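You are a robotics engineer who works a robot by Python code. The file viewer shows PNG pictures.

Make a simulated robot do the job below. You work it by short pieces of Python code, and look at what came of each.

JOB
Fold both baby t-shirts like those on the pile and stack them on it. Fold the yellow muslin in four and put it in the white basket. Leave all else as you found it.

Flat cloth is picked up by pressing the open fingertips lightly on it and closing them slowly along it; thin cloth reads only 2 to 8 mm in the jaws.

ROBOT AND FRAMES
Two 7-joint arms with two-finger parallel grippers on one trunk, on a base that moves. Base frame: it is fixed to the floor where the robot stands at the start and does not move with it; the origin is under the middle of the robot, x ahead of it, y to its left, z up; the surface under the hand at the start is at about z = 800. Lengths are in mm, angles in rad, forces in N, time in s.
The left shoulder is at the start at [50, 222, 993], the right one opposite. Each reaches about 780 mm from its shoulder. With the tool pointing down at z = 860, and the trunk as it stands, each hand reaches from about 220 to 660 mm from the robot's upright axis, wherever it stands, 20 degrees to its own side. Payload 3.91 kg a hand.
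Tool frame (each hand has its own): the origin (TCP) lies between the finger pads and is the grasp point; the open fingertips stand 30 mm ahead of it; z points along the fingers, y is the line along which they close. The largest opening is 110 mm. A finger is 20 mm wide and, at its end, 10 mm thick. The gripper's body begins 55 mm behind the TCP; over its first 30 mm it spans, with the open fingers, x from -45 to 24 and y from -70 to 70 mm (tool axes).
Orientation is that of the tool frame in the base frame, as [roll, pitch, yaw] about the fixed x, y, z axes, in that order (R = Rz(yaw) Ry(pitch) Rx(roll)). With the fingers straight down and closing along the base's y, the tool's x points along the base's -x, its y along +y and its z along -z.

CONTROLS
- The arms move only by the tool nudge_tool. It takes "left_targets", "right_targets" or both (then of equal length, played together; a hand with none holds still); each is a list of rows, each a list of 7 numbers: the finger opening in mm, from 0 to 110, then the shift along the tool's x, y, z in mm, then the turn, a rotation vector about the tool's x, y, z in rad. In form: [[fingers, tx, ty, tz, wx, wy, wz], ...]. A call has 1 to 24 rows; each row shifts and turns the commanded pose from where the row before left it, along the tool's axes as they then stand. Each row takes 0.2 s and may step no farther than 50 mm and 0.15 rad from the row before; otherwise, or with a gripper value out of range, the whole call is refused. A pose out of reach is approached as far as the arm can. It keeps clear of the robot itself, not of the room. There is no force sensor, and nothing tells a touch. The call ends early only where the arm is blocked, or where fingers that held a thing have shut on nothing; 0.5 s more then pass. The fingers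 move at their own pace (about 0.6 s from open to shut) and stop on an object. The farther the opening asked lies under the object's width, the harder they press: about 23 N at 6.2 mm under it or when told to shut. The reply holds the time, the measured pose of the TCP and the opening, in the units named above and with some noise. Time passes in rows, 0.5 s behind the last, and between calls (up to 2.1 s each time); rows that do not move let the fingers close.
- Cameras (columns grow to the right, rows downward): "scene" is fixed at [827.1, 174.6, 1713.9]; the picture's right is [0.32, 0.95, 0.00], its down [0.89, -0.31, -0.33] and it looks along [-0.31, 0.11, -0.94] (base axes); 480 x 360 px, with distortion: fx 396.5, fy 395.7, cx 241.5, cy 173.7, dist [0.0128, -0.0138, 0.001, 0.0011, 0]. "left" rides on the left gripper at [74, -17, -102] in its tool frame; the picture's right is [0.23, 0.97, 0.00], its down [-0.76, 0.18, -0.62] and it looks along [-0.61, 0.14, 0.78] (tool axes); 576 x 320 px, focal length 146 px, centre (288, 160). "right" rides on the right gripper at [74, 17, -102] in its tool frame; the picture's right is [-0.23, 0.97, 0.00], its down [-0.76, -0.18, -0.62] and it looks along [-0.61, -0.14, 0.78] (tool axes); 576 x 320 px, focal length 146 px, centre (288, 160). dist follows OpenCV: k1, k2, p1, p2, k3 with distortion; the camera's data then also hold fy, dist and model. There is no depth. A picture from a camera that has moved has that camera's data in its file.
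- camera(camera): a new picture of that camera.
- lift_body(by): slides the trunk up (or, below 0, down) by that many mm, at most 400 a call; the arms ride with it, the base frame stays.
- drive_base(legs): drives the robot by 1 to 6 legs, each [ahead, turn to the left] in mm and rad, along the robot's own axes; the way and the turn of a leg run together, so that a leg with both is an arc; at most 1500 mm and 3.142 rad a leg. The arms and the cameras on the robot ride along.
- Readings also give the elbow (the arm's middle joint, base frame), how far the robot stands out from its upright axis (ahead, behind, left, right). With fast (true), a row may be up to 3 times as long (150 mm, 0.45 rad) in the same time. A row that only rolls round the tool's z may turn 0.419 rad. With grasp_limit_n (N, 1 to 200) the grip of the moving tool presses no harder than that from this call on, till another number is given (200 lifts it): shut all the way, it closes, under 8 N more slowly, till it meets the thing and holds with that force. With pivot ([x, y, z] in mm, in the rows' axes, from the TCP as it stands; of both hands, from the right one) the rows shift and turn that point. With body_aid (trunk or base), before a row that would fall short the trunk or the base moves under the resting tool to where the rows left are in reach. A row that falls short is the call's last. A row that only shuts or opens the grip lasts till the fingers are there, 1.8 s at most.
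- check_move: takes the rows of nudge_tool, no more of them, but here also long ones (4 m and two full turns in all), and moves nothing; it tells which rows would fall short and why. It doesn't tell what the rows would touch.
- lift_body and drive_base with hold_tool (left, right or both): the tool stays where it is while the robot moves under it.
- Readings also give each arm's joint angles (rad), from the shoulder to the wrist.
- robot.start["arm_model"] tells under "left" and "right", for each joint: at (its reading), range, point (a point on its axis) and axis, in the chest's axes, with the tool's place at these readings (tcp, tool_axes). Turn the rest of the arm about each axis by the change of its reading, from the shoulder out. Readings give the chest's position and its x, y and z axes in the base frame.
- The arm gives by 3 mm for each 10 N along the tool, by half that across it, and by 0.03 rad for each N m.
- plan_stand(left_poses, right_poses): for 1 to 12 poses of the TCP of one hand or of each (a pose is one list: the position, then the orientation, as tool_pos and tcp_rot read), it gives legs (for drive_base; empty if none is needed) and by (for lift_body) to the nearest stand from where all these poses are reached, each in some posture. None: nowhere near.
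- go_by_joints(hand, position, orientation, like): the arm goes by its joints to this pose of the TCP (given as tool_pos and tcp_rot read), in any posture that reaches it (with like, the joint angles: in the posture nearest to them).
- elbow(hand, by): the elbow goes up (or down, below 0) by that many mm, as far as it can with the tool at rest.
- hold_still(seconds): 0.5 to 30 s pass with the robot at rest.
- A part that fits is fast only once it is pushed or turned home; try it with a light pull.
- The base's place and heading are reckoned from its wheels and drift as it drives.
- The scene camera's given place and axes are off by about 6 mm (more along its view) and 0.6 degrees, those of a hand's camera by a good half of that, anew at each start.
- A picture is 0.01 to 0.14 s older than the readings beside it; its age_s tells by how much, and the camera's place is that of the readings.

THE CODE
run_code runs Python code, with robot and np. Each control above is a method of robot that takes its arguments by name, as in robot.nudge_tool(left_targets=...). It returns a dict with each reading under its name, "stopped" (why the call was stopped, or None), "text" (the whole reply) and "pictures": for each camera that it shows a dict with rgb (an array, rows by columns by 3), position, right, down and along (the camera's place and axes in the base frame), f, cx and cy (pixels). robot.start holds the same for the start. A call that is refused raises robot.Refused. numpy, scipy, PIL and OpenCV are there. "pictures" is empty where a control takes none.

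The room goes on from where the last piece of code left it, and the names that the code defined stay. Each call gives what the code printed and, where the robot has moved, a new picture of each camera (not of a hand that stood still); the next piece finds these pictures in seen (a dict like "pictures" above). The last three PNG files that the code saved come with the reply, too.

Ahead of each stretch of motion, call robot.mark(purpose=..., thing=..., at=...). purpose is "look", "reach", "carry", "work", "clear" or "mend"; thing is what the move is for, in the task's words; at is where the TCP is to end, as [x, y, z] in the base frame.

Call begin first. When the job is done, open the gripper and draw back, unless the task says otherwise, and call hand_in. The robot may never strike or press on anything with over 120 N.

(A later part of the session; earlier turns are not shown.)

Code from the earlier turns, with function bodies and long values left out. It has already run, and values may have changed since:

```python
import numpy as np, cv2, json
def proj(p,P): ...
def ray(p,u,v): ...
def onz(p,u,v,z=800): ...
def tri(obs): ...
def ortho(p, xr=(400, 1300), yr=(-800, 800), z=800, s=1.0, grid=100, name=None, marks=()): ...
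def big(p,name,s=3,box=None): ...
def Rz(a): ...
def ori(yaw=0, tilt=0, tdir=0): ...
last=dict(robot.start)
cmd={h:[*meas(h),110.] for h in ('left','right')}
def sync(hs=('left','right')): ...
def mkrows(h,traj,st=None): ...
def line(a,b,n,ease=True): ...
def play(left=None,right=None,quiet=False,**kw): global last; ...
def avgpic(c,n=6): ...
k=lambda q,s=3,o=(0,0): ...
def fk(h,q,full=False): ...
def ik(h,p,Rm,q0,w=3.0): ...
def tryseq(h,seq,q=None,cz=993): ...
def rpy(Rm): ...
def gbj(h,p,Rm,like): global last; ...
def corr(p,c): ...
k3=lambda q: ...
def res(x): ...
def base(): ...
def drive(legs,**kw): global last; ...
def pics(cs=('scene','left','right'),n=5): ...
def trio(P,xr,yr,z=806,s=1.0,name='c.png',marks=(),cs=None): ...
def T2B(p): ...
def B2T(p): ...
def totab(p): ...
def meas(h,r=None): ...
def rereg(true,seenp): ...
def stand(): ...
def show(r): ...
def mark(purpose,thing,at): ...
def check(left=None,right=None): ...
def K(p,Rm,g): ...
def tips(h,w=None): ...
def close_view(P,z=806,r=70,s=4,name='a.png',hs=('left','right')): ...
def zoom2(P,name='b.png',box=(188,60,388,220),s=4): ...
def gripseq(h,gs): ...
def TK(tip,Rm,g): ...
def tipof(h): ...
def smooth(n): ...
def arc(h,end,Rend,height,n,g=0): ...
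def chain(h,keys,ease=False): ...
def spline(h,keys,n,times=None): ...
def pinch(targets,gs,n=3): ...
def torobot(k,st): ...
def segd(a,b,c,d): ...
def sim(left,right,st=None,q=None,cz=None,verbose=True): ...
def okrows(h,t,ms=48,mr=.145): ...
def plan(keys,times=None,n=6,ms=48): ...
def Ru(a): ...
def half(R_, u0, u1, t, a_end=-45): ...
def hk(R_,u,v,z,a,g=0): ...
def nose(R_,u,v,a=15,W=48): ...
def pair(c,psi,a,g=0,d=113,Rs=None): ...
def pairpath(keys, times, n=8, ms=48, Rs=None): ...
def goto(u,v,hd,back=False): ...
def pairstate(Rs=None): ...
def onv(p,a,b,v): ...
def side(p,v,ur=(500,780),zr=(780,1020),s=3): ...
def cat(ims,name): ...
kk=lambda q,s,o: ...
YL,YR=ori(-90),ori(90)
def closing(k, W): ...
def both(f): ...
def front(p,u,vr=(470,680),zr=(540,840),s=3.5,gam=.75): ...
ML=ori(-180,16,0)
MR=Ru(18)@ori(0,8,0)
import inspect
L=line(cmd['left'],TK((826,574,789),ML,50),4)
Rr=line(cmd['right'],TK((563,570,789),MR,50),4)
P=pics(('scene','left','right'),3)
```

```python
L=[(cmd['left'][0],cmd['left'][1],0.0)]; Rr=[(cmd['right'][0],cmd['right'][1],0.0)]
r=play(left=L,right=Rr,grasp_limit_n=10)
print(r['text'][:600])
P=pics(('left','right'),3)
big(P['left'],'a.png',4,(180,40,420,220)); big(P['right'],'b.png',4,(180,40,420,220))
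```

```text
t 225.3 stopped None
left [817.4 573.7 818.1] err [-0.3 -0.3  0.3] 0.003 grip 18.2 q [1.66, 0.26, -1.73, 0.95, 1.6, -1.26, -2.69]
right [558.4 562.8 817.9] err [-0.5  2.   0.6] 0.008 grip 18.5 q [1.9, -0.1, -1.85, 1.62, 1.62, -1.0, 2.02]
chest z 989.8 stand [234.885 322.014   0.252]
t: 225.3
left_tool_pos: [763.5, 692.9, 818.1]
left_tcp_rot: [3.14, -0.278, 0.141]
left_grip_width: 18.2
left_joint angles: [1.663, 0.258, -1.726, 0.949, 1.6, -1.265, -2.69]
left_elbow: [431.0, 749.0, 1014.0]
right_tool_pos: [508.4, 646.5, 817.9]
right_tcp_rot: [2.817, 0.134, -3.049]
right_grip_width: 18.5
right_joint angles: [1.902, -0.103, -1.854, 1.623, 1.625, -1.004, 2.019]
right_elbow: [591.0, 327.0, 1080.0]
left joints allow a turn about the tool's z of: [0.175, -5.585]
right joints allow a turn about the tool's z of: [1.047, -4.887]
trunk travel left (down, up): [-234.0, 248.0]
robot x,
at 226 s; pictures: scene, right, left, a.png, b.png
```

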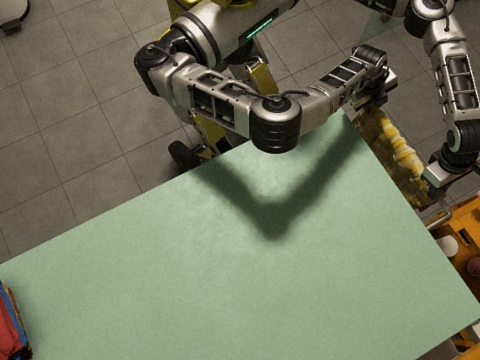

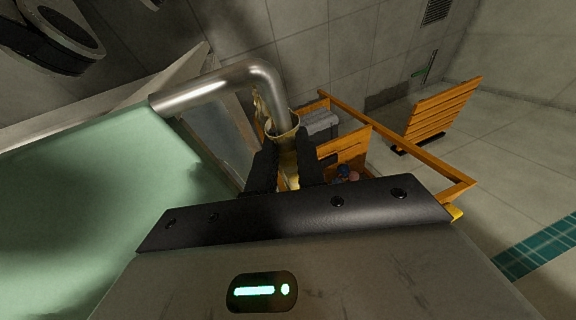

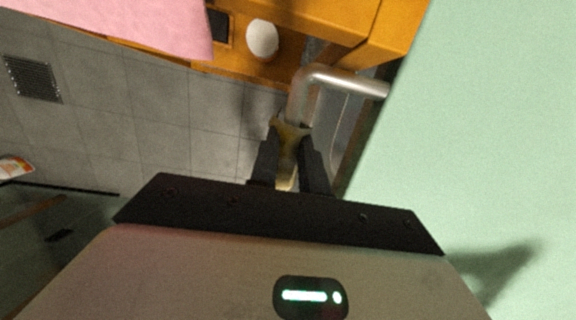

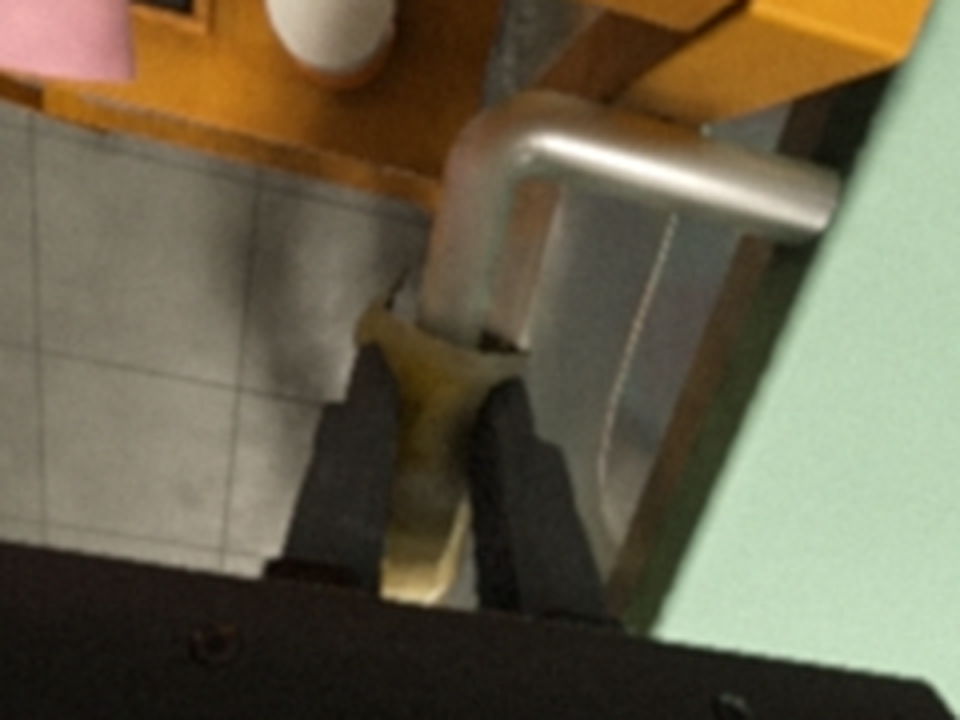

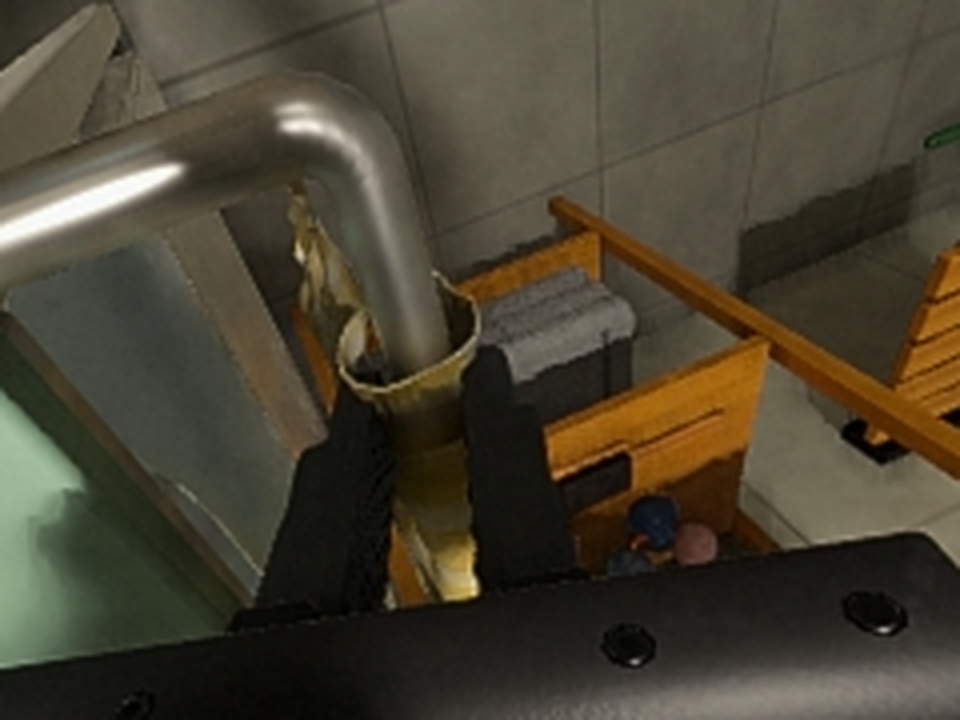

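```python
mark('carry','yellow muslin',(818,574,842))
L=line(cmd['left'],TK((826,574,812),ML,0),12,ease=False); Rr=line(cmd['right'],TK((563,565,811),MR,0),12,ease=False)
r=play(left=L,right=Rr)
P=pics(('left','right'),3)
big(P['left'],'a.png',4,(180,40,420,220)); big(P['right'],'b.png',4,(180,40,420,220))
```

```text
t 228.3 stopped None
left [817.4 574.  839.9] err [-0.4  0.  -0.9] 0.004 grip 2.1 q [1.69, 0.26, -1.7, 0.94, 1.61, -1.31, -2.7]
right [559.4 556.  839.6] err [0.6 0.2 0.3] 0.003 grip 2.4 q [1.93, -0.07, -1.81, 1.64, 1.67, -1.05, 1.99]
chest z 989.7 stand [234.872 321.915   0.252]
at 229 s; pictures: scene, right, left, a.png, b.png
```

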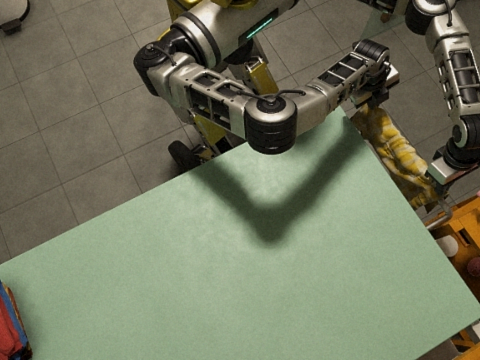

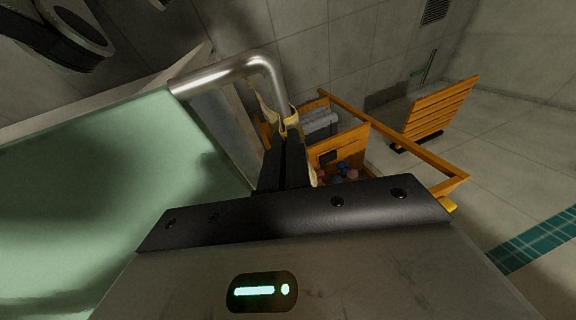

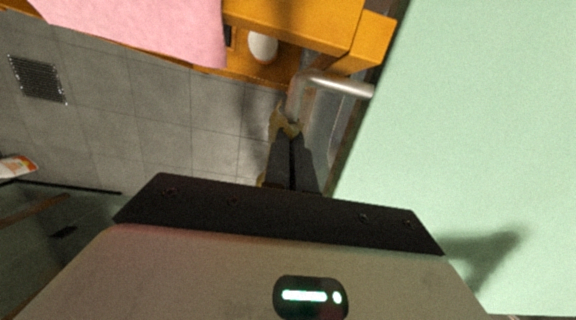

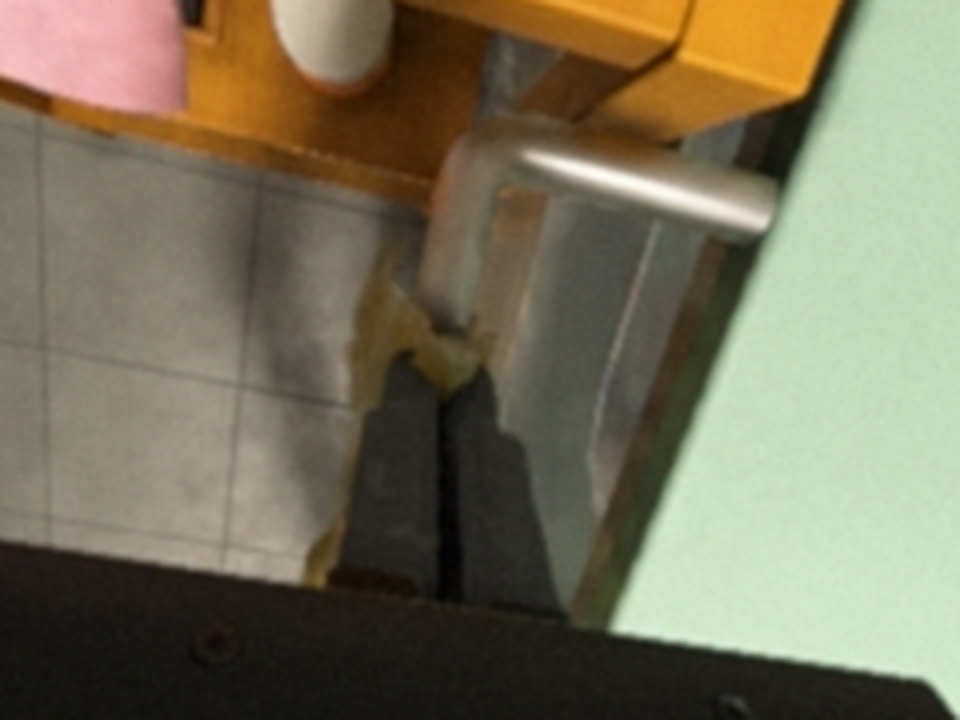

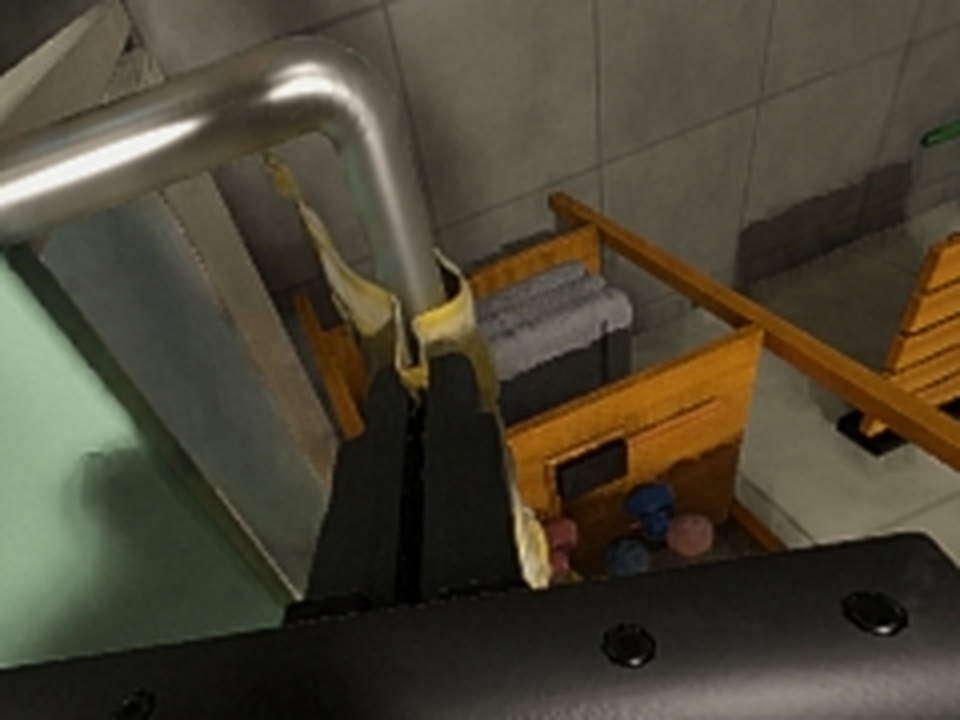

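```python
MS=(ML,ori(0,8,0)); PS=10; D=263.5
ed=np.array([-np.sin(np.radians(PS)),np.cos(np.radians(PS)),0]); cend=np.array([690,416,0])
def LK(x,h,a,g=0): 
    c=cend+ed*(x-172)+[0,0,801+h]; return pair(c,PS,a,g,D,MS)
k1={'left':TK((822,570,900),ML,0),'right':TK((558.5,563,900),Ru(16)@MS[1],0)}
k2={'left':TK((816,535,972),ML,0),'right':TK((552.5,528,972),Ru(12)@MS[1],0)}
k3_=pair((690,390,985),6,0,0,D,MS)
k4=LK(0,165,-12)
keys={h:[k1[h],k2[h],k3_[h],k4[h]] for h in ('left','right')}
tjA=plan(keys,[0,.25,.45,.7,1],n=18)
print(len(tjA['left'])); check(tjA['left'],tjA['right'])
q=sim(tjA['left'],tjA['right'])
lay=[LK(8,150,-16),LK(40,133,-22),LK(98,93,-30),LK(146,45,-36),LK(172,8,-40)]
sim([k['left'] for k in lay],[k['right'] for k in lay],q=q);
print([np.round(k['left'][0]).tolist() for k in lay])
```

```text
19
check: left hand would fall short: row 13, 14, 15, 16, 17, 18 (row 13: the arm would meet the other arm; short by 26.0 mm and 0.035 rad; no clear posture reaches the last pose from here; it does with the tool turned by [-0.227, -0.471, -0.017] rad about the base axes; with body_aid the robot looks for a place from which the rows are in reach)
0  l e0.0/0.000 q[1.71, 0.26, -1.7, 0.95, 1.61, -1.32, -2.7] r e0.0/0.000 q[1.95, -0.06, -1.8, 1.65, 1.68, -1.07, 1.99] d 145
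1  l e0.0/0.000 q[1.73, 0.25, -1.69, 0.94, 1.62, -1.34, -2.7] r e0.0/0.000 q[1.97, -0.06, -1.78, 1.64, 1.71, -1.09, 1.97] d 143
2  l e0.0/0.000 q[1.75, 0.25, -1.68, 0.93, 1.63, -1.37, -2.71] r e0.0/0.000 q[1.99, -0.06, -1.75, 1.63, 1.74, -1.12, 1.96] d 139
3  l e0.0/0.000 q[1.78, 0.24, -1.67, 0.92, 1.65, -1.4, -2.71] r e0.0/0.000 q[2.01, -0.06, -1.72, 1.61, 1.78, -1.16, 1.93] d 136
4  l e0.0/0.000 q[1.81, 0.23, -1.66, 0.9, 1.66, -1.43, -2.73] r e0.0/0.000 q[2.04, -0.06, -1.69, 1.59, 1.82, -1.2, 1.91] d 130
5  l e0.0/0.000 q[1.84, 0.22, -1.65, 0.87, 1.67, -1.47, -2.74] r e0.0/0.000 q[2.07, -0.06, -1.65, 1.55, 1.86, -1.26, 1.88] d 123
6  l e0.0/0.000 q[1.88, 0.18, -1.63, 0.82, 1.69, -1.52, -2.75] r e0.0/0.000 q[2.11, -0.05, -1.61, 1.52, 1.92, -1.33, 1.85] d 115
7  l e0.0/0.000 q[1.92, 0.13, -1.6, 0.76, 1.7, -1.57, -2.76] r e0.0/0.000 q[2.16, -0.03, -1.57, 1.51, 1.97, -1.41, 1.83] d 109
8  l e0.0/0.000 q[1.95, 0.08, -1.59, 0.71, 1.71, -1.6, -2.74] r e0.0/0.000 q[2.18, 0.01, -1.55, 1.53, 2.0, -1.46, 1.81] d 107
9  l e0.0/0.000 q[1.96, -0.01, -1.59, 0.65, 1.71, -1.61, -2.68] r e0.0/0.000 q[2.2, 0.09, -1.54, 1.6, 2.04, -1.52, 1.77] d 108
10  l e0.0/0.000 q[1.97, -0.14, -1.59, 0.53, 1.71, -1.63, -2.65] r e0.0/0.000 q[2.22, 0.21, -1.53, 1.72, 2.07, -1.58, 1.74] d 107
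11  l e0.8/0.002 q[1.98, -0.34, -1.59, 0.26, 1.7, -1.65, -2.68] r e0.0/0.000 q[2.23, 0.32, -1.52, 1.83, 2.1, -1.65, 1.7] d 92
12  l e7.4/0.016 q[1.98, -0.37, -1.57, 0.29, 1.71, -1.62, -2.6] r e0.0/0.000 q[2.24, 0.41, -1.52, 1.9, 2.12, -1.7, 1.66] d 107
13  l e14.3/0.030 q[1.98, -0.37, -1.57, 0.35, 1.73, -1.58, -2.51] r e0.0/0.000 q[2.26, 0.5, -1.54, 1.97, 2.13, -1.74, 1.61] d 124
14  l e21.2/0.045 q[1.97, -0.37, -1.57, 0.4, 1.75, -1.53, -2.44] r e0.0/0.000 q[2.3, 0.57, -1.59, 2.02, 2.14, -1.75, 1.55] d 137
15  l e27.7/0.058 q[1.96, -0.37, -1.57, 0.44, 1.77, -1.48, -2.38] r e0.0/0.000 q[2.34, 0.63, -1.65, 2.06, 2.14, -1.75, 1.49] d 147
16  l e33.4/0.070 q[1.95, -0.37, -1.57, 0.47, 1.77, -1.44, -2.34] r e0.0/0.000 q[2.38, 0.68, -1.71, 2.09, 2.14, -1.75, 1.43] d 154
17  l e38.1/0.080 q[1.94, -0.37, -1.57, 0.49, 1.78, -1.4, -2.3] r e0.0/0.000 q[2.42, 0.72, -1.77, 2.11, 2.13, -1.75, 1.39] d 160
18  l e41.7/0.087 q[1.93, -0.37, -1.57, 0.51, 1.78, -1.37, -2.28] r e0.0/0.000 q[2.45, 0.74, -1.82, 2.13, 2.12, -1.75, 1.35] d 163
0  l e28.0/0.058 q[1.9, -0.37, -1.57, 0.47, 1.8, -1.34, -2.31] r e0.0/0.000 q[2.44, 0.66, -1.85, 2.14, 2.1, -1.73, 1.39] d 157
1  l e1.2/0.002 q[1.85, -0.37, -1.55, 0.35, 1.86, -1.33, -2.42] r e0.0/0.000 q[2.39, 0.46, -1.87, 2.08, 2.1, -1.72, 1.48] d 136
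2  l e0.1/0.000 q[1.74, 0.04, -1.55, 0.93, 1.83, -1.12, -2.27] r e0.0/0.000 q[2.29, 0.14, -1.91, 1.93, 2.09, -1.71, 1.58] d 159
3  l e0.0/0.000 q[1.61, 0.25, -1.54, 1.13, 1.83, -0.98, -2.32] r e0.0/0.000 q[2.17, -0.12, -1.97, 1.74, 2.07, -1.71, 1.63] d 153
4  l e0.0/0.000 q[1.5, 0.35, -1.52, 1.18, 1.84, -0.9, -2.41] r e0.0/0.000 q[2.03, -0.27, -2.0, 1.58, 2.01, -1.77, 1.65] d 143
[[839.0, 284.0, 979.0], [833.0, 318.0, 961.0], [822.0, 379.0, 919.0], [813.0, 429.0, 869.0], [808.0, 456.0, 831.0]]
at 230 s; pictures: scene
```

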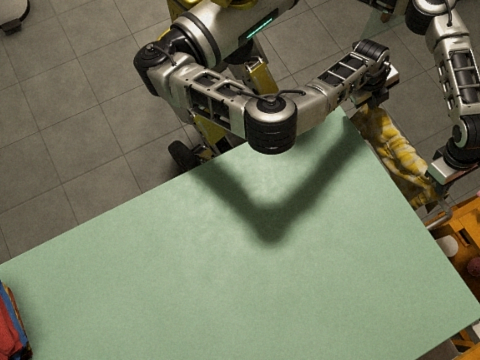

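```python
def test(cend_,PS_,st,MS_,cz=None,tl=(-14,-18,-22,-28,-33,-36)):
    ed=np.array([-np.sin(np.radians(PS_)),np.cos(np.radians(PS_)),0])
    ks=[pair(np.array([*cend_,0])+ed*(x-168)+[0,0,801+h],PS_,a,0,D,MS_) for (x,h),a in zip(((0,162),(8,148),(38,131),(95,92),(143,45),(168,8)),tl)]
    print(cend_,PS_,st)
    q=sim([k2['left']],[k2['right']],verbose=False)
    sim([k['left'] for k in ks],[k['right'] for k in ks],st=np.array(st),q=q,cz=cz)
MS2=(ML,ori(0,2,0))
test((680,352),0,(235,322,0),MS2)
test((685,345),6,(235,322,0),MS2)
test((690,335),12,(235,322,0),MS2)
test((660,465),4,stand(),MS2)
print([ (j['range']) for j in robot.start['arm_model']['right']['joints']] if 'joints' in robot.start['arm_model']['right'] else robot.start['arm_model']['right'].keys())
```

```text
(680, 352) 0 (235, 322, 0)
0  l e2.8/0.006 q[1.93, -0.37, -1.56, 0.37, 1.79, -1.47, -2.33] r e0.0/0.000 q[2.33, 0.57, -1.71, 2.02, 2.18, -1.79, 1.39] d 142
1  l e0.0/0.000 q[1.9, -0.22, -1.56, 0.62, 1.79, -1.38, -2.23] r e0.0/0.000 q[2.36, 0.48, -1.79, 2.02, 2.19, -1.75, 1.4] d 155
2  l e0.0/0.000 q[1.85, -0.02, -1.55, 0.91, 1.77, -1.28, -2.14] r e0.0/0.000 q[2.33, 0.32, -1.82, 1.96, 2.19, -1.73, 1.47] d 163
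3  l e0.0/0.000 q[1.75, 0.26, -1.55, 1.22, 1.74, -1.14, -2.11] r e0.0/0.000 q[2.26, 0.04, -1.86, 1.81, 2.17, -1.71, 1.55] d 164
4  l e0.0/0.000 q[1.63, 0.46, -1.55, 1.37, 1.73, -1.0, -2.17] r e0.0/0.000 q[2.12, -0.2, -1.9, 1.62, 2.12, -1.74, 1.6] d 155
5  l e0.0/0.000 q[1.54, 0.55, -1.55, 1.42, 1.74, -0.92, -2.25] r e0.1/0.000 q[1.99, -0.33, -1.93, 1.48, 2.06, -1.78, 1.62] d 147
(685, 345) 6 (235, 322, 0)
0  l e11.3/0.024 q[1.92, -0.37, -1.57, 0.34, 1.75, -1.45, -2.27] r e0.0/0.000 q[2.33, 0.63, -1.75, 2.0, 2.11, -1.8, 1.2] d 151
1  l e0.1/0.000 q[1.89, -0.31, -1.56, 0.41, 1.76, -1.4, -2.24] r e0.0/0.000 q[2.36, 0.54, -1.83, 2.01, 2.11, -1.76, 1.22] d 153
2  l e0.1/0.000 q[1.85, -0.05, -1.56, 0.83, 1.74, -1.29, -2.08] r e0.0/0.000 q[2.34, 0.39, -1.85, 1.98, 2.11, -1.73, 1.31] d 170
3  l e0.0/0.000 q[1.76, 0.26, -1.57, 1.21, 1.7, -1.13, -2.0] r e0.0/0.000 q[2.27, 0.11, -1.88, 1.87, 2.11, -1.7, 1.44] d 176
4  l e0.0/0.000 q[1.65, 0.47, -1.57, 1.4, 1.67, -0.98, -2.03] r e0.0/0.000 q[2.16, -0.14, -1.92, 1.72, 2.08, -1.69, 1.51] d 171
5  l e0.0/0.000 q[1.55, 0.57, -1.58, 1.46, 1.66, -0.88, -2.09] r e0.0/0.000 q[2.01, -0.26, -1.93, 1.6, 2.0, -1.75, 1.57] d 165
(690, 335) 12 (235, 322, 0)
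0  l e20.3/0.043 q[1.91, -0.37, -1.57, 0.31, 1.71, -1.43, -2.19] r e0.0/0.000 q[2.32, 0.68, -1.78, 1.96, 2.04, -1.8, 1.0] d 161
1  l e5.6/0.012 q[1.88, -0.37, -1.57, 0.27, 1.73, -1.39, -2.22] r e0.0/0.000 q[2.35, 0.6, -1.86, 1.99, 2.03, -1.76, 1.04] d 155
2  l e0.1/0.000 q[1.85, -0.09, -1.57, 0.74, 1.71, -1.29, -2.03] r e0.0/0.000 q[2.33, 0.46, -1.87, 1.99, 2.03, -1.73, 1.14] d 176
3  l e0.0/0.000 q[1.77, 0.25, -1.58, 1.2, 1.65, -1.12, -1.89] r e0.0/0.000 q[2.27, 0.19, -1.89, 1.93, 2.03, -1.69, 1.32] d 186
4  l e0.0/0.000 q[1.66, 0.47, -1.6, 1.43, 1.59, -0.96, -1.88] r e0.0/0.000 q[2.18, -0.06, -1.94, 1.82, 2.01, -1.66, 1.43] d 185
5  l e0.0/0.000 q[1.58, 0.58, -1.61, 1.51, 1.56, -0.85, -1.91] r e0.0/0.000 q[2.05, -0.19, -1.95, 1.73, 1.94, -1.7, 1.5] d 182
(660, 465) 4 [234.87169249 321.91536852   0.25206566]
0  l e0.1/0.000 q[1.94, -0.32, -1.52, 0.53, 1.8, -1.46, -2.4] r e0.0/0.000 q[2.33, 0.48, -1.67, 2.02, 2.27, -1.77, 1.67] d 132
1  l e0.0/0.000 q[1.89, -0.2, -1.52, 0.72, 1.81, -1.38, -2.32] r e0.0/0.000 q[2.34, 0.39, -1.74, 1.99, 2.28, -1.75, 1.67] d 141
2  l e0.0/0.000 q[1.83, -0.03, -1.51, 0.93, 1.8, -1.3, -2.28] r e0.0/0.000 q[2.32, 0.23, -1.78, 1.9, 2.27, -1.74, 1.69] d 144
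3  l e0.0/0.000 q[1.72, 0.22, -1.5, 1.16, 1.8, -1.18, -2.32] r e0.0/0.000 q[2.23, -0.05, -1.86, 1.69, 2.26, -1.73, 1.7] d 137
4  l e0.0/0.000 q[1.59, 0.38, -1.48, 1.25, 1.82, -1.09, -2.42] r e0.1/0.000 q[2.09, -0.28, -1.92, 1.44, 2.21, -1.78, 1.69] d 121
5  l e0.0/0.000 q[1.49, 0.45, -1.47, 1.26, 1.84, -1.02, -2.52] r e0.3/0.001 q[1.82, -0.37, -1.82, 1.27, 1.98, -1.95, 1.74] d 107
dict_keys(['at', 'range', 'point', 'axis', 'slides', 'tcp', 'tool_axes'])
at 230 s; pictures: none, as the robot has not moved
```

```python
print(robot.start['arm_model']['right']['range'])
mark('carry','yellow muslin',(843,390,1004))
k1={'left':TK((823,571,895),ML,0),'right':TK((559.6,563,895),Ru(15)@ori(0,7,0),0)}
k2={'left':TK((815,545,975),ML,0),'right':TK((551.6,538,975),Ru(10)@ori(0,6,0),0)}
tj=plan({h:[k1[h],k2[h]] for h in k1},[0,.5,1],n=10)
if check(tj['left'],tj['right']):
    r=play(**tj,grasp_limit_n=200)
P=pics(('scene','left','right'),3)
big(P['scene'],'c.png',4,(300,60,480,260)); big(P['left'],'a.png',4,(180,40,420,220)); big(P['right'],'b.png',4,(180,40,420,220))
```

```text
[[-1.15192, 2.96706], [-0.40143, 2.56563], [-2.56563, 2.56563], [0.03491, 2.51327], [-2.86234, 2.86234], [-2.00713, 2.00713], [-3.00197, 3.00197]]
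check: every row is in reach
t 232.2 stopped None
left [ 806.1  545.5 1003.2] err [-0.6  0.5 -0.6] 0.005 grip 2.1 q [1.94, 0.12, -1.6, 0.73, 1.71, -1.6, -2.77]
right [ 548.2  533.  1004.7] err [-0.3  0.2  0.3] 0.005 grip 2.1 q [2.17, -0.06, -1.55, 1.41, 2.03, -1.48, 1.77]
chest z 992.4 stand [234.872 321.915   0.252]
at 233 s; pictures: scene, right, left, c.png, a.png, b.png
```

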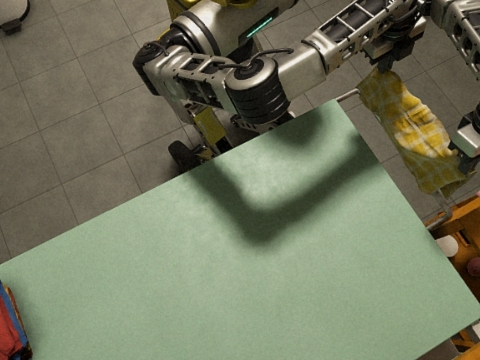

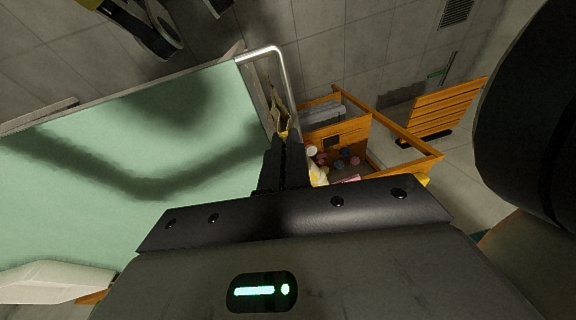

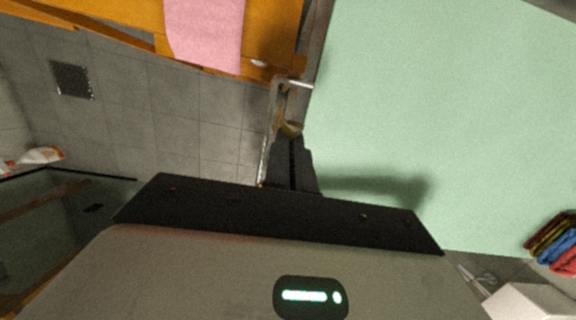

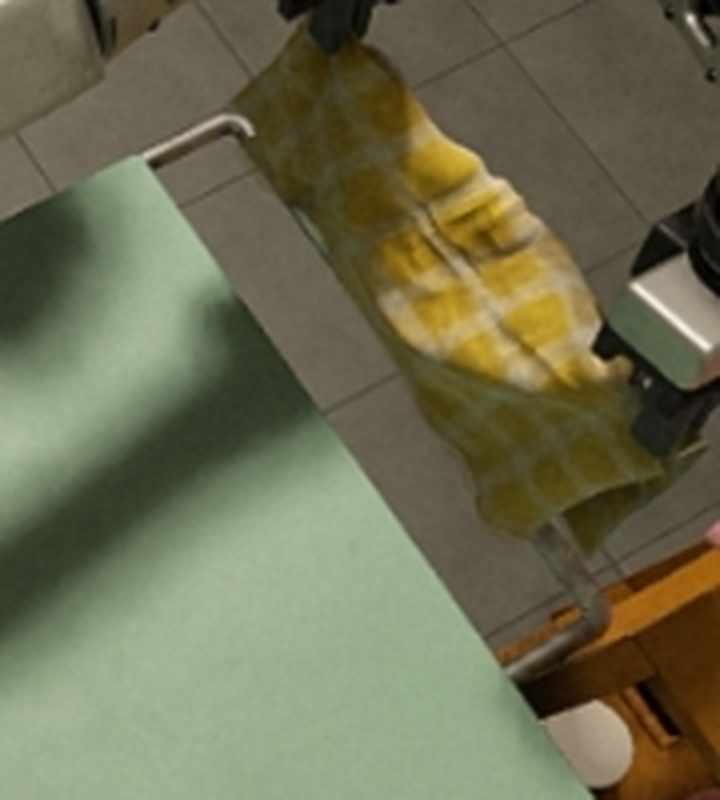

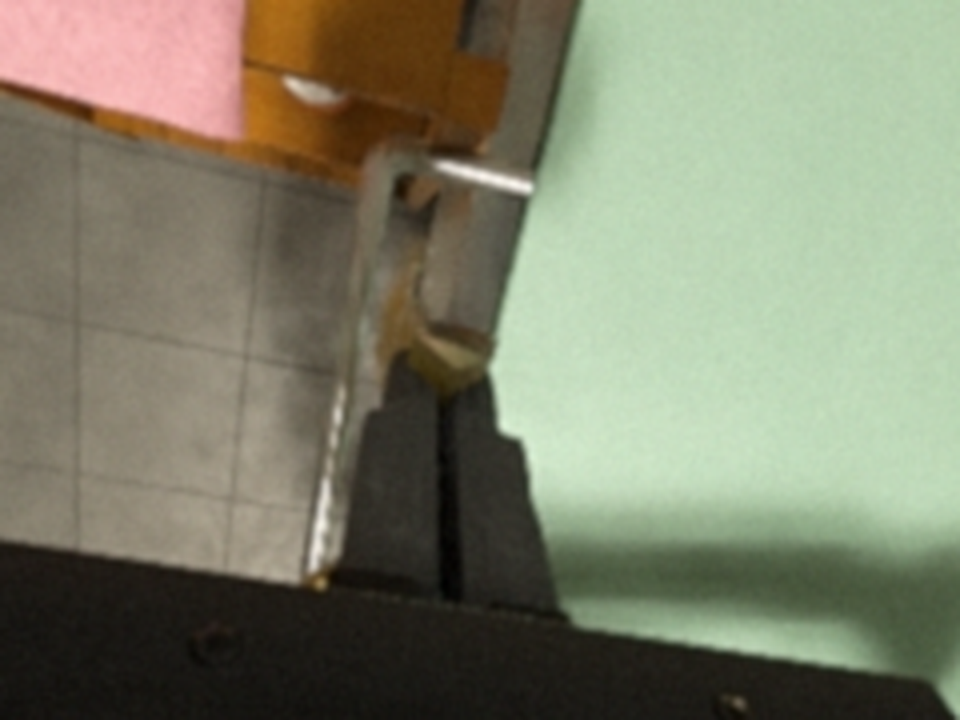

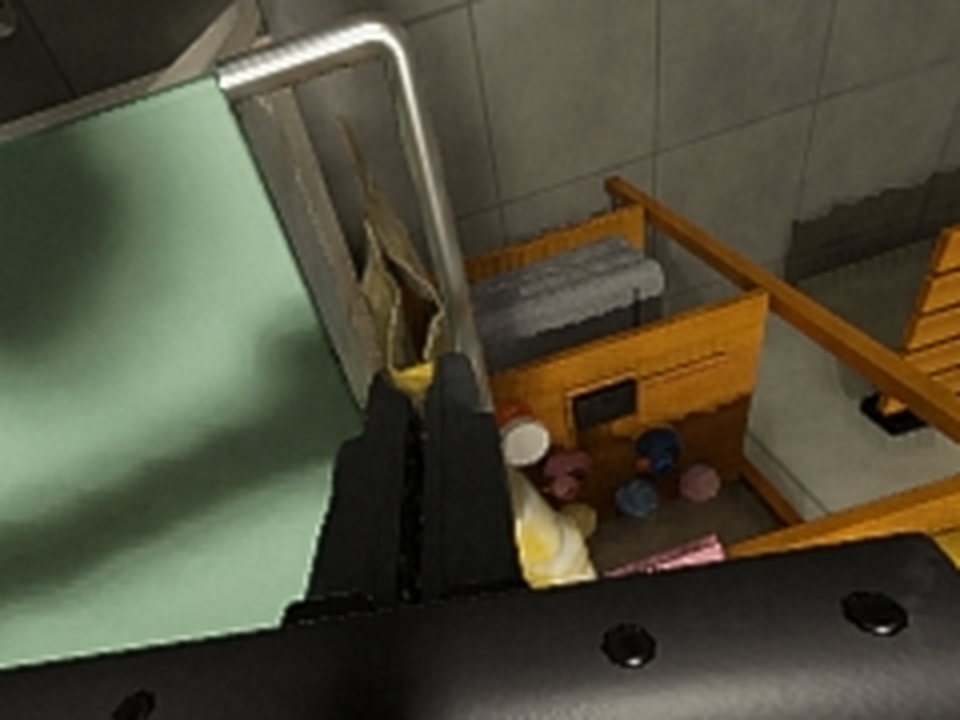

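```python
P=pics(('scene',),6)
cat([side(P['scene'],541,ur=(500,880),zr=(780,1020),s=2.5)],'a.png')
print(tipof('left'),tipof('right'))
for h in ('left','right'): print(proj(P['scene'],tipof(h)))
```

```text
[815. 545. 975.] [551.6 538.  975. ]
(array(463.94288739), array(168.75285289))
(array(382.39763372), array(68.65433148))
at 234 s; pictures: a.png
```

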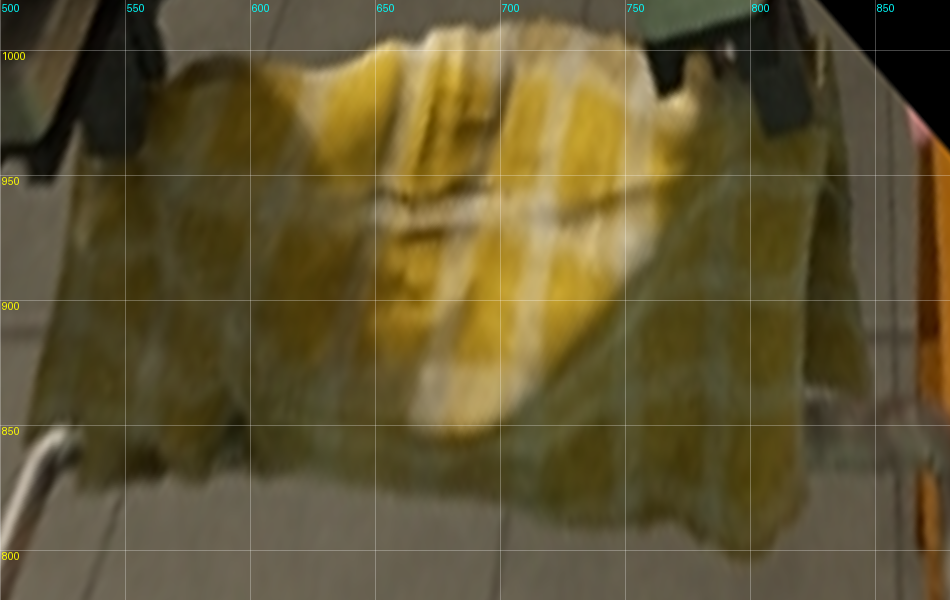

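```python
r=drive([[0,-0.252]])
P=pics(('scene','left','right'),4)
trio(P,(440,1120),(100,640),z=801,s=0.9,name='c.png')
print(tipof('left'),tipof('right'))
```

```text
t 235.3 stopped None
left [ 844.3  396.6 1002.8] err [0. 0. 0.] 0.0 grip 2.1 q [1.94, 0.12, -1.6, 0.73, 1.71, -1.6, -2.76]
right [ 591.4  448.5 1004.4] err [0. 0. 0.] 0.0 grip 2.1 q [2.17, -0.06, -1.55, 1.41, 2.03, -1.48, 1.77]
chest z 992.4 stand [233.749 319.648  -0.004]
[852.31968758 394.50969683 973.96024672] [595.67158377 452.86107096 975.0329299 ]
at 236 s; pictures: scene, right, left, c.png
```

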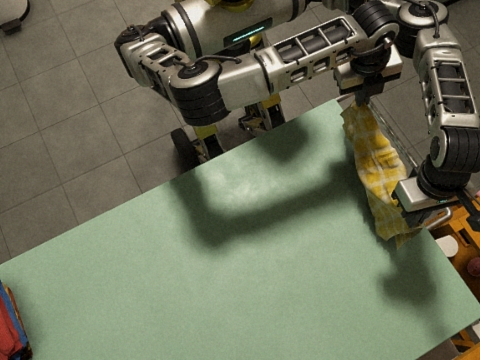

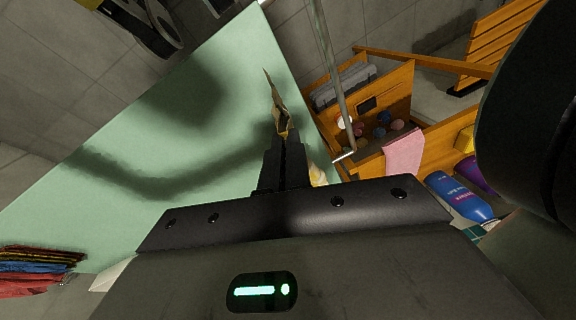

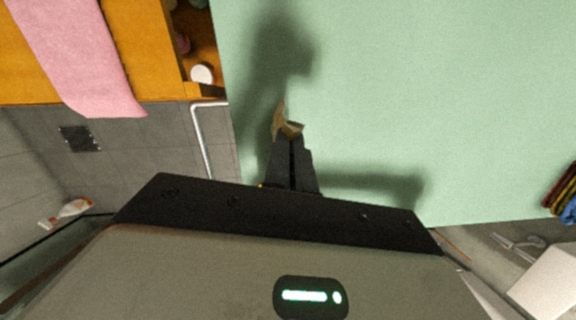

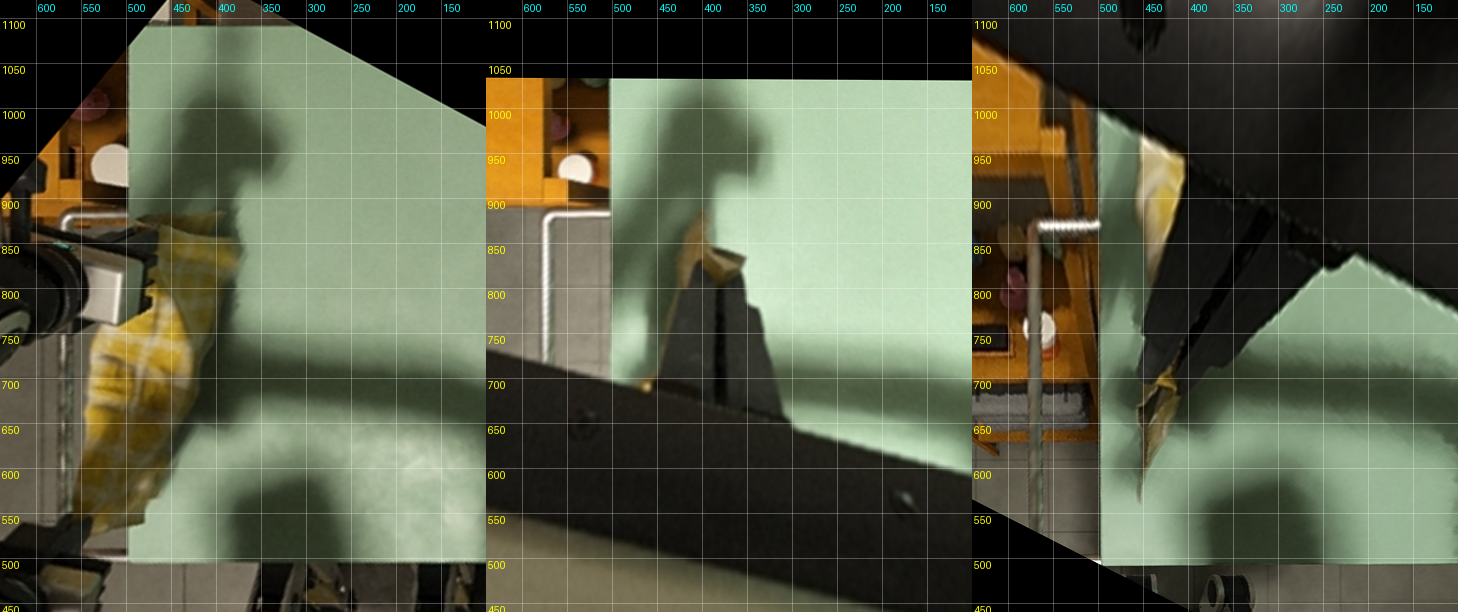

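```python
D=268; PS=0; cend=np.array([676,364,0.]); ed=np.array([0,1.,0]); MS=(ML,ori(0,3,0))
def LK(x,h,a,g=0): return pair(cend+ed*(x-170)+[0,0,801+h],PS,a,g,D,MS)
ka=pair((692,305,977),-5,-5,0,266,(ML,ori(0,5,0))); ka['right']=TK(ka['right'][0]+30*ka['right'][1][:,2],Rz(np.radians(-5))@Ru(-1)@ori(0,5,0),0)
kb=LK(2,163,-15)
tjA=plan({h:[ka[h],kb[h]] for h in ka},[0,.5,1],n=11)
okA=check(tjA['left'],tjA['right']); q=sim(tjA['left'][1::2],tjA['right'][1::2])
lay=[LK(12,146,-19),LK(42,130,-23),LK(98,90,-29),LK(146,43,-35),LK(170,8,-38)]
sim([k['left'] for k in lay],[k['right'] for k in lay],q=q);
```

```text
check: every row is in reach
0  l e0.0/0.000 q[1.95, 0.09, -1.59, 0.75, 1.72, -1.59, -2.67] r e0.0/0.000 q[2.18, 0.02, -1.54, 1.52, 2.05, -1.53, 1.74] d 115
1  l e0.0/0.000 q[1.96, 0.02, -1.59, 0.74, 1.73, -1.58, -2.54] r e0.0/0.000 q[2.19, 0.16, -1.53, 1.68, 2.09, -1.6, 1.69] d 133
2  l e0.0/0.000 q[1.96, -0.09, -1.57, 0.66, 1.74, -1.57, -2.42] r e0.0/0.000 q[2.2, 0.3, -1.52, 1.82, 2.13, -1.69, 1.62] d 146
3  l e0.0/0.000 q[1.94, -0.18, -1.55, 0.61, 1.75, -1.51, -2.33] r e0.0/0.000 q[2.25, 0.42, -1.59, 1.93, 2.17, -1.75, 1.54] d 154
4  l e0.1/0.000 q[1.93, -0.24, -1.54, 0.55, 1.76, -1.46, -2.28] r e0.0/0.000 q[2.32, 0.49, -1.68, 2.0, 2.19, -1.77, 1.45] d 156
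0  l e0.0/0.000 q[1.88, -0.12, -1.54, 0.77, 1.76, -1.36, -2.17] r e0.0/0.000 q[2.34, 0.42, -1.76, 2.01, 2.18, -1.75, 1.46] d 167
1  l e0.0/0.000 q[1.83, 0.07, -1.53, 1.01, 1.74, -1.27, -2.12] r e0.0/0.000 q[2.32, 0.25, -1.79, 1.95, 2.18, -1.73, 1.51] d 172
2  l e0.0/0.000 q[1.72, 0.33, -1.52, 1.27, 1.72, -1.13, -2.11] r e0.0/0.000 q[2.24, -0.03, -1.84, 1.78, 2.17, -1.72, 1.58] d 170
3  l e0.0/0.000 q[1.58, 0.52, -1.51, 1.41, 1.73, -0.99, -2.21] r e0.1/0.000 q[2.11, -0.28, -1.9, 1.56, 2.12, -1.77, 1.61] d 157
4  l e0.0/0.000 q[1.49, 0.61, -1.5, 1.44, 1.75, -0.91, -2.3] r e0.3/0.001 q[1.85, -0.37, -1.83, 1.41, 1.93, -1.93, 1.67] d 147
at 238 s; pictures: scene
```

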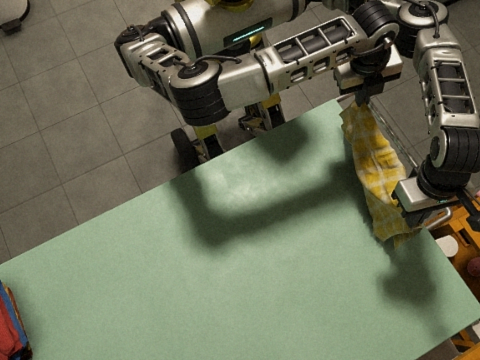

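```python
cend=np.array([674,348,0.])
kb=LK(4,163,-16)
tjA=plan({h:[ka[h],kb[h]] for h in ka},[0,.48,1],n=11)
mark('work','yellow muslin',(802,366,838))
if check(tjA['left'],tjA['right']):
    play(**tjA,quiet=True)
    lay=[LK(14,146,-19),LK(44,130,-22),LK(100,90,-27),LK(147,44,-31),LK(170,11,-33)]
    tjB=plan({h:[k[h] for k in lay] for h in ka},[0,.12,.27,.55,.8,1],n=14)
    if check(tjB['left'],tjB['right']): play(**tjB)
P=pics(('scene','left','right'),4)
trio(P,(480,880),(130,430),z=804,s=1.7,name='c.png')
```

```text
check: every row is in reach
check: every row is in reach
t 243.7 stopped None
left [799.7 363.4 836.6] err [ 0.  -0.3  0.4] 0.005 grip 2.1 q [1.54, 0.53, -1.53, 1.42, 1.67, -0.98, -2.21]
right [538.2 364.2 837.1] err [-0.3 -0.1 -0. ] 0.004 grip 2.1 q [2.03, -0.3, -1.92, 1.56, 2.07, -1.71, 1.65]
chest z 992.0 stand [233.749 319.648  -0.004]
at 244 s; pictures: scene, right, left, c.png
```

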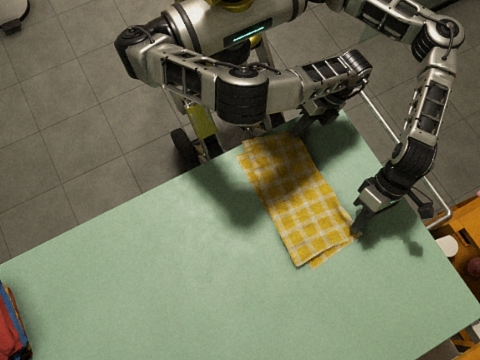

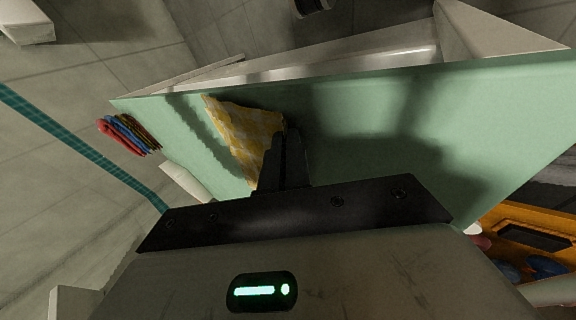

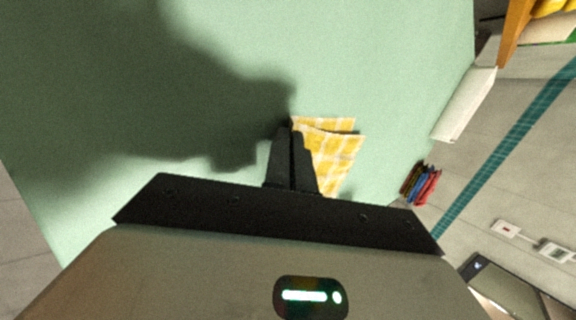

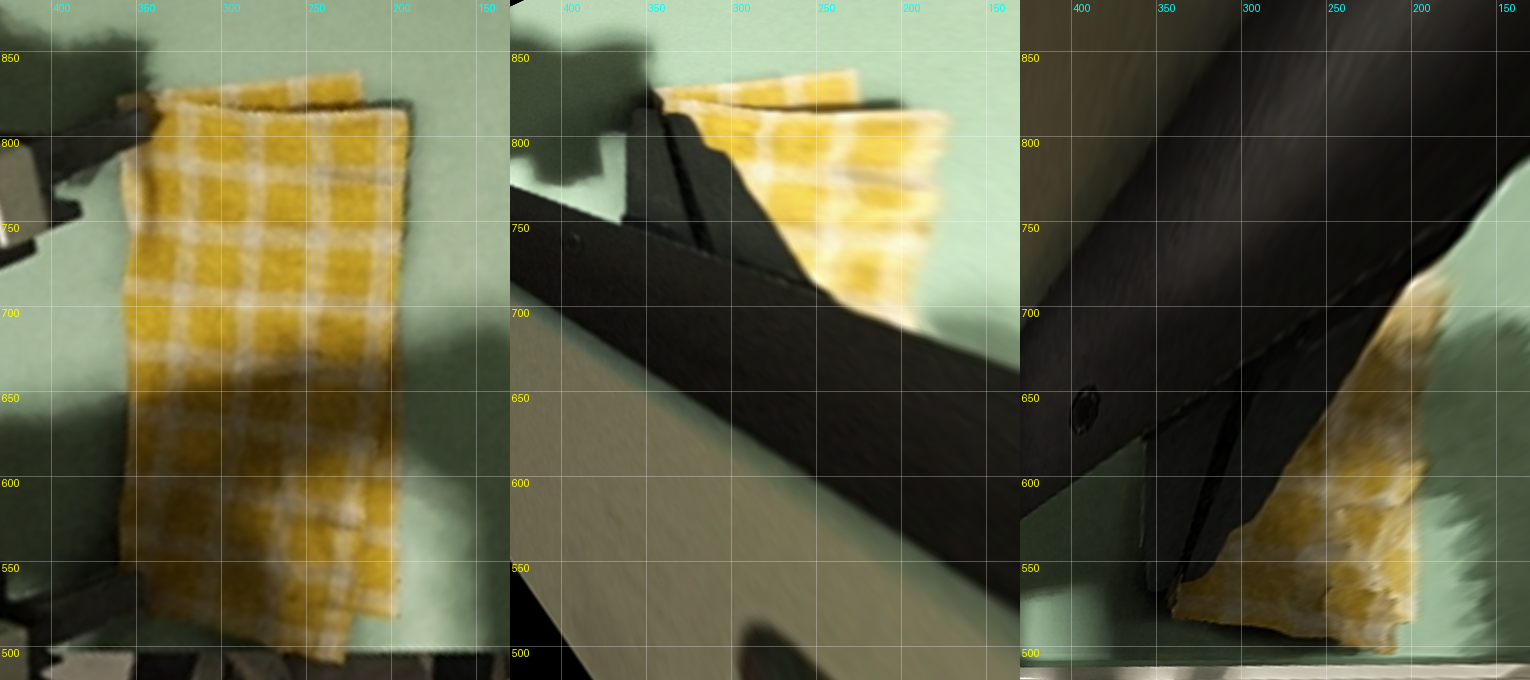

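```python
rel1=LK(172,15,-32,20); rel2=LK(192,22,-26,22); rel3=LK(190,50,-15,28)
hovL=TK((788,200,835),Ru(-8)@YL,36); hovR=TK((504,260,835),ori(0,-4,0),36)
q=sim([k['left'] for k in (rel1,rel2,rel3)]+[hovL],[k['right'] for k in (rel1,rel2,rel3)]+[hovR])
for a in (0,-5,-10):
    sim([TK((788,197,800.5),Ru(a)@YL,36)],[TK((503,258,800.5),ori(0,a,0),36)],q=q)
print('up/down')
sim([TK((795,290,910),Ru(-8)@YL,0),TK((800,355,955),Ru(-8)@YL,0),TK((812,222,806),Ru(-5)@YL,0)],[TK((520,300,900),ori(0,-4,0),0),TK((530,340,925),ori(0,-4,0),0),TK((530,222,806),ori(0,-4,0),0)],q=q);
```

```text
0  l e0.0/0.000 q[1.55, 0.53, -1.53, 1.42, 1.67, -0.99, -2.2] r e0.0/0.000 q[1.99, -0.28, -1.87, 1.56, 2.02, -1.75, 1.67] d 158
1  l e0.0/0.000 q[1.61, 0.53, -1.56, 1.42, 1.65, -1.08, -2.2] r e0.0/0.000 q[1.96, -0.25, -1.79, 1.56, 1.98, -1.74, 1.69] d 158
2  l e0.0/0.000 q[1.73, 0.42, -1.61, 1.35, 1.63, -1.26, -2.15] r e0.0/0.000 q[1.99, -0.09, -1.69, 1.7, 1.96, -1.64, 1.71] d 167
3  l e8.0/0.017 q[1.69, -0.37, -1.57, 0.35, 1.75, -1.55, -0.84] r e0.0/0.000 q[1.91, 0.49, -1.65, 2.23, 1.93, -1.45, 1.7] d 142
0  l e22.0/0.046 q[1.63, -0.37, -1.57, 0.44, 1.61, -1.56, -0.75] r e0.0/0.000 q[1.87, 0.48, -1.72, 2.31, 1.76, -1.39, 1.79] d 149
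0  l e12.9/0.027 q[1.63, -0.37, -1.57, 0.39, 1.67, -1.52, -0.8] r e0.0/0.000 q[1.84, 0.49, -1.72, 2.25, 1.84, -1.4, 1.71] d 139
0  l e4.3/0.009 q[1.62, -0.37, -1.57, 0.35, 1.74, -1.48, -0.85] r e0.0/0.000 q[1.81, 0.5, -1.71, 2.18, 1.91, -1.42, 1.63] d 131
up/down
0  l e0.0/0.000 q[1.82, -0.11, -1.53, 0.58, 1.8, -1.69, -0.84] r e0.0/0.000 q[2.0, 0.35, -1.54, 2.01, 2.09, -1.56, 1.66] d 173
1  l e0.0/0.000 q[1.9, 0.04, -1.55, 0.65, 1.86, -1.77, -0.91] r e0.0/0.000 q[2.04, 0.22, -1.51, 1.83, 2.12, -1.6, 1.64] d 176
2  l e16.0/0.034 q[1.64, -0.37, -1.58, 0.28, 1.69, -1.53, -0.91] r e0.0/0.000 q[1.85, 0.63, -1.73, 2.23, 1.83, -1.44, 1.56] d 164
at 244 s; pictures: none, as the robot has not moved
```

```python
for hd in (-0.15,-0.22):
    st=np.array([233.7,319.6,hd]); print(hd)
    q2=sim([TK((788,197,800.5),YL,36),TK((795,290,910),YL,0),TK((800,355,950),YL,0),TK((812,222,803),YL,0),TK((667,338,800.5),YL,40)],
       [TK((503,258,800.5),ori(0,0,0),36),TK((520,300,900),ori(0,0,0),0),TK((530,340,925),ori(0,0,0),0),TK((530,222,803),ori(0,0,0),0),TK((667,222,800.5),YR,40)],st=st,q=q)
```

```text
-0.15
0  l e0.0/0.000 q[1.65, -0.24, -1.65, 0.47, 1.69, -1.59, -0.72] r e0.0/0.000 q[1.86, 0.33, -1.71, 2.19, 1.77, -1.38, 1.67] d 158
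1  l e0.0/0.000 q[1.85, 0.09, -1.61, 0.81, 1.79, -1.75, -0.69] r e0.0/0.000 q[2.0, 0.21, -1.51, 1.94, 2.02, -1.55, 1.59] d 193
2  l e0.0/0.000 q[1.96, 0.25, -1.69, 0.9, 1.88, -1.79, -0.76] r e0.0/0.000 q[2.04, 0.07, -1.48, 1.76, 2.05, -1.6, 1.57] d 194
3  l e0.5/0.001 q[1.66, -0.26, -1.75, 0.32, 1.79, -1.59, -0.85] r e0.0/0.000 q[1.84, 0.46, -1.71, 2.16, 1.76, -1.42, 1.52] d 170
4  l e0.1/0.000 q[1.8, 0.5, -1.76, 1.77, 1.75, -1.46, -0.18] r e0.1/0.000 q[1.72, 0.33, -1.68, 1.6, 1.72, -1.51, -0.46] d 115
-0.22
0  l e0.1/0.000 q[1.66, -0.06, -1.67, 0.7, 1.7, -1.58, -0.59] r e0.0/0.000 q[1.85, 0.26, -1.7, 2.14, 1.77, -1.38, 1.62] d 187
1  l e0.0/0.000 q[1.86, 0.23, -1.63, 0.96, 1.8, -1.74, -0.61] r e0.0/0.000 q[1.99, 0.14, -1.5, 1.89, 2.01, -1.56, 1.54] d 207
2  l e0.0/0.000 q[1.98, 0.38, -1.7, 1.03, 1.89, -1.79, -0.69] r e0.0/0.000 q[2.04, -0.0, -1.47, 1.71, 2.05, -1.6, 1.52] d 205
3  l e0.1/0.000 q[1.69, -0.04, -1.77, 0.63, 1.81, -1.55, -0.7] r e0.0/0.000 q[1.83, 0.39, -1.71, 2.11, 1.76, -1.42, 1.47] d 203
4  l e0.1/0.000 q[1.82, 0.6, -1.79, 1.84, 1.75, -1.45, -0.14] r e0.1/0.000 q[1.72, 0.23, -1.67, 1.52, 1.72, -1.52, -0.51] d 115
at 244 s; pictures: none, as the robot has not moved
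```

```python
mark('clear','yellow muslin',(800,345,890))
up={'left':TK((795,330,862),ori(-82,3,0),36),'right':TK((520,335,858),ori(6,0,0),36)}
L=chain('left',[(rel1['left'],2),(rel2['left'],2)]); Rr=chain('right',[(rel1['right'],2),(rel2['right'],2)])
sv={h:list(cmd[h]) for h in cmd}
for h in cmd: cmd[h]=list(rel2[h])
mid={'left':TK((805,366,846),Ru(-16)@ori(-165,12,0),28),'right':TK((535,362,846),Ru(-14)@ori(0,2,0),28)}
tj=plan({h:[mid[h],up[h]] for h in up},[0,.3,1],n=9)
for h in cmd: cmd[h]=sv[h]
L+=tj['left']; Rr+=tj['right']; print(len(L))
if check(L,Rr):
    play(left=L,right=Rr,quiet=True)
    mark('reach','yellow muslin',(785,208,892))
    r=drive([[0,-0.22]])
P=pics(('scene','left','right'),5)
trio(P,(480,880),(130,430),z=804,s=1.7,name='c.png')
print(tipof('left'),tipof('right'))
```

```text
24
check: every row is in reach
t 250.2 stopped None
left [783.4 211.  892.3] err [0. 0. 0.] 0.0 grip 35.0 q [1.8, 0.01, -1.7, 0.84, 1.78, -1.6, -0.61]
right [516.7 273.9 888.1] err [0. 0. 0.] 0.0 grip 35.3 q [2.06, 0.22, -1.69, 2.02, 2.0, -1.37, 1.62]
chest z 992.4 stand [232.2   317.945  -0.216]
[784.99997811 210.79882279 862.34171991] [516.79544591 273.78866362 858.10025361]
at 250 s; pictures: scene, right, left, c.png
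```

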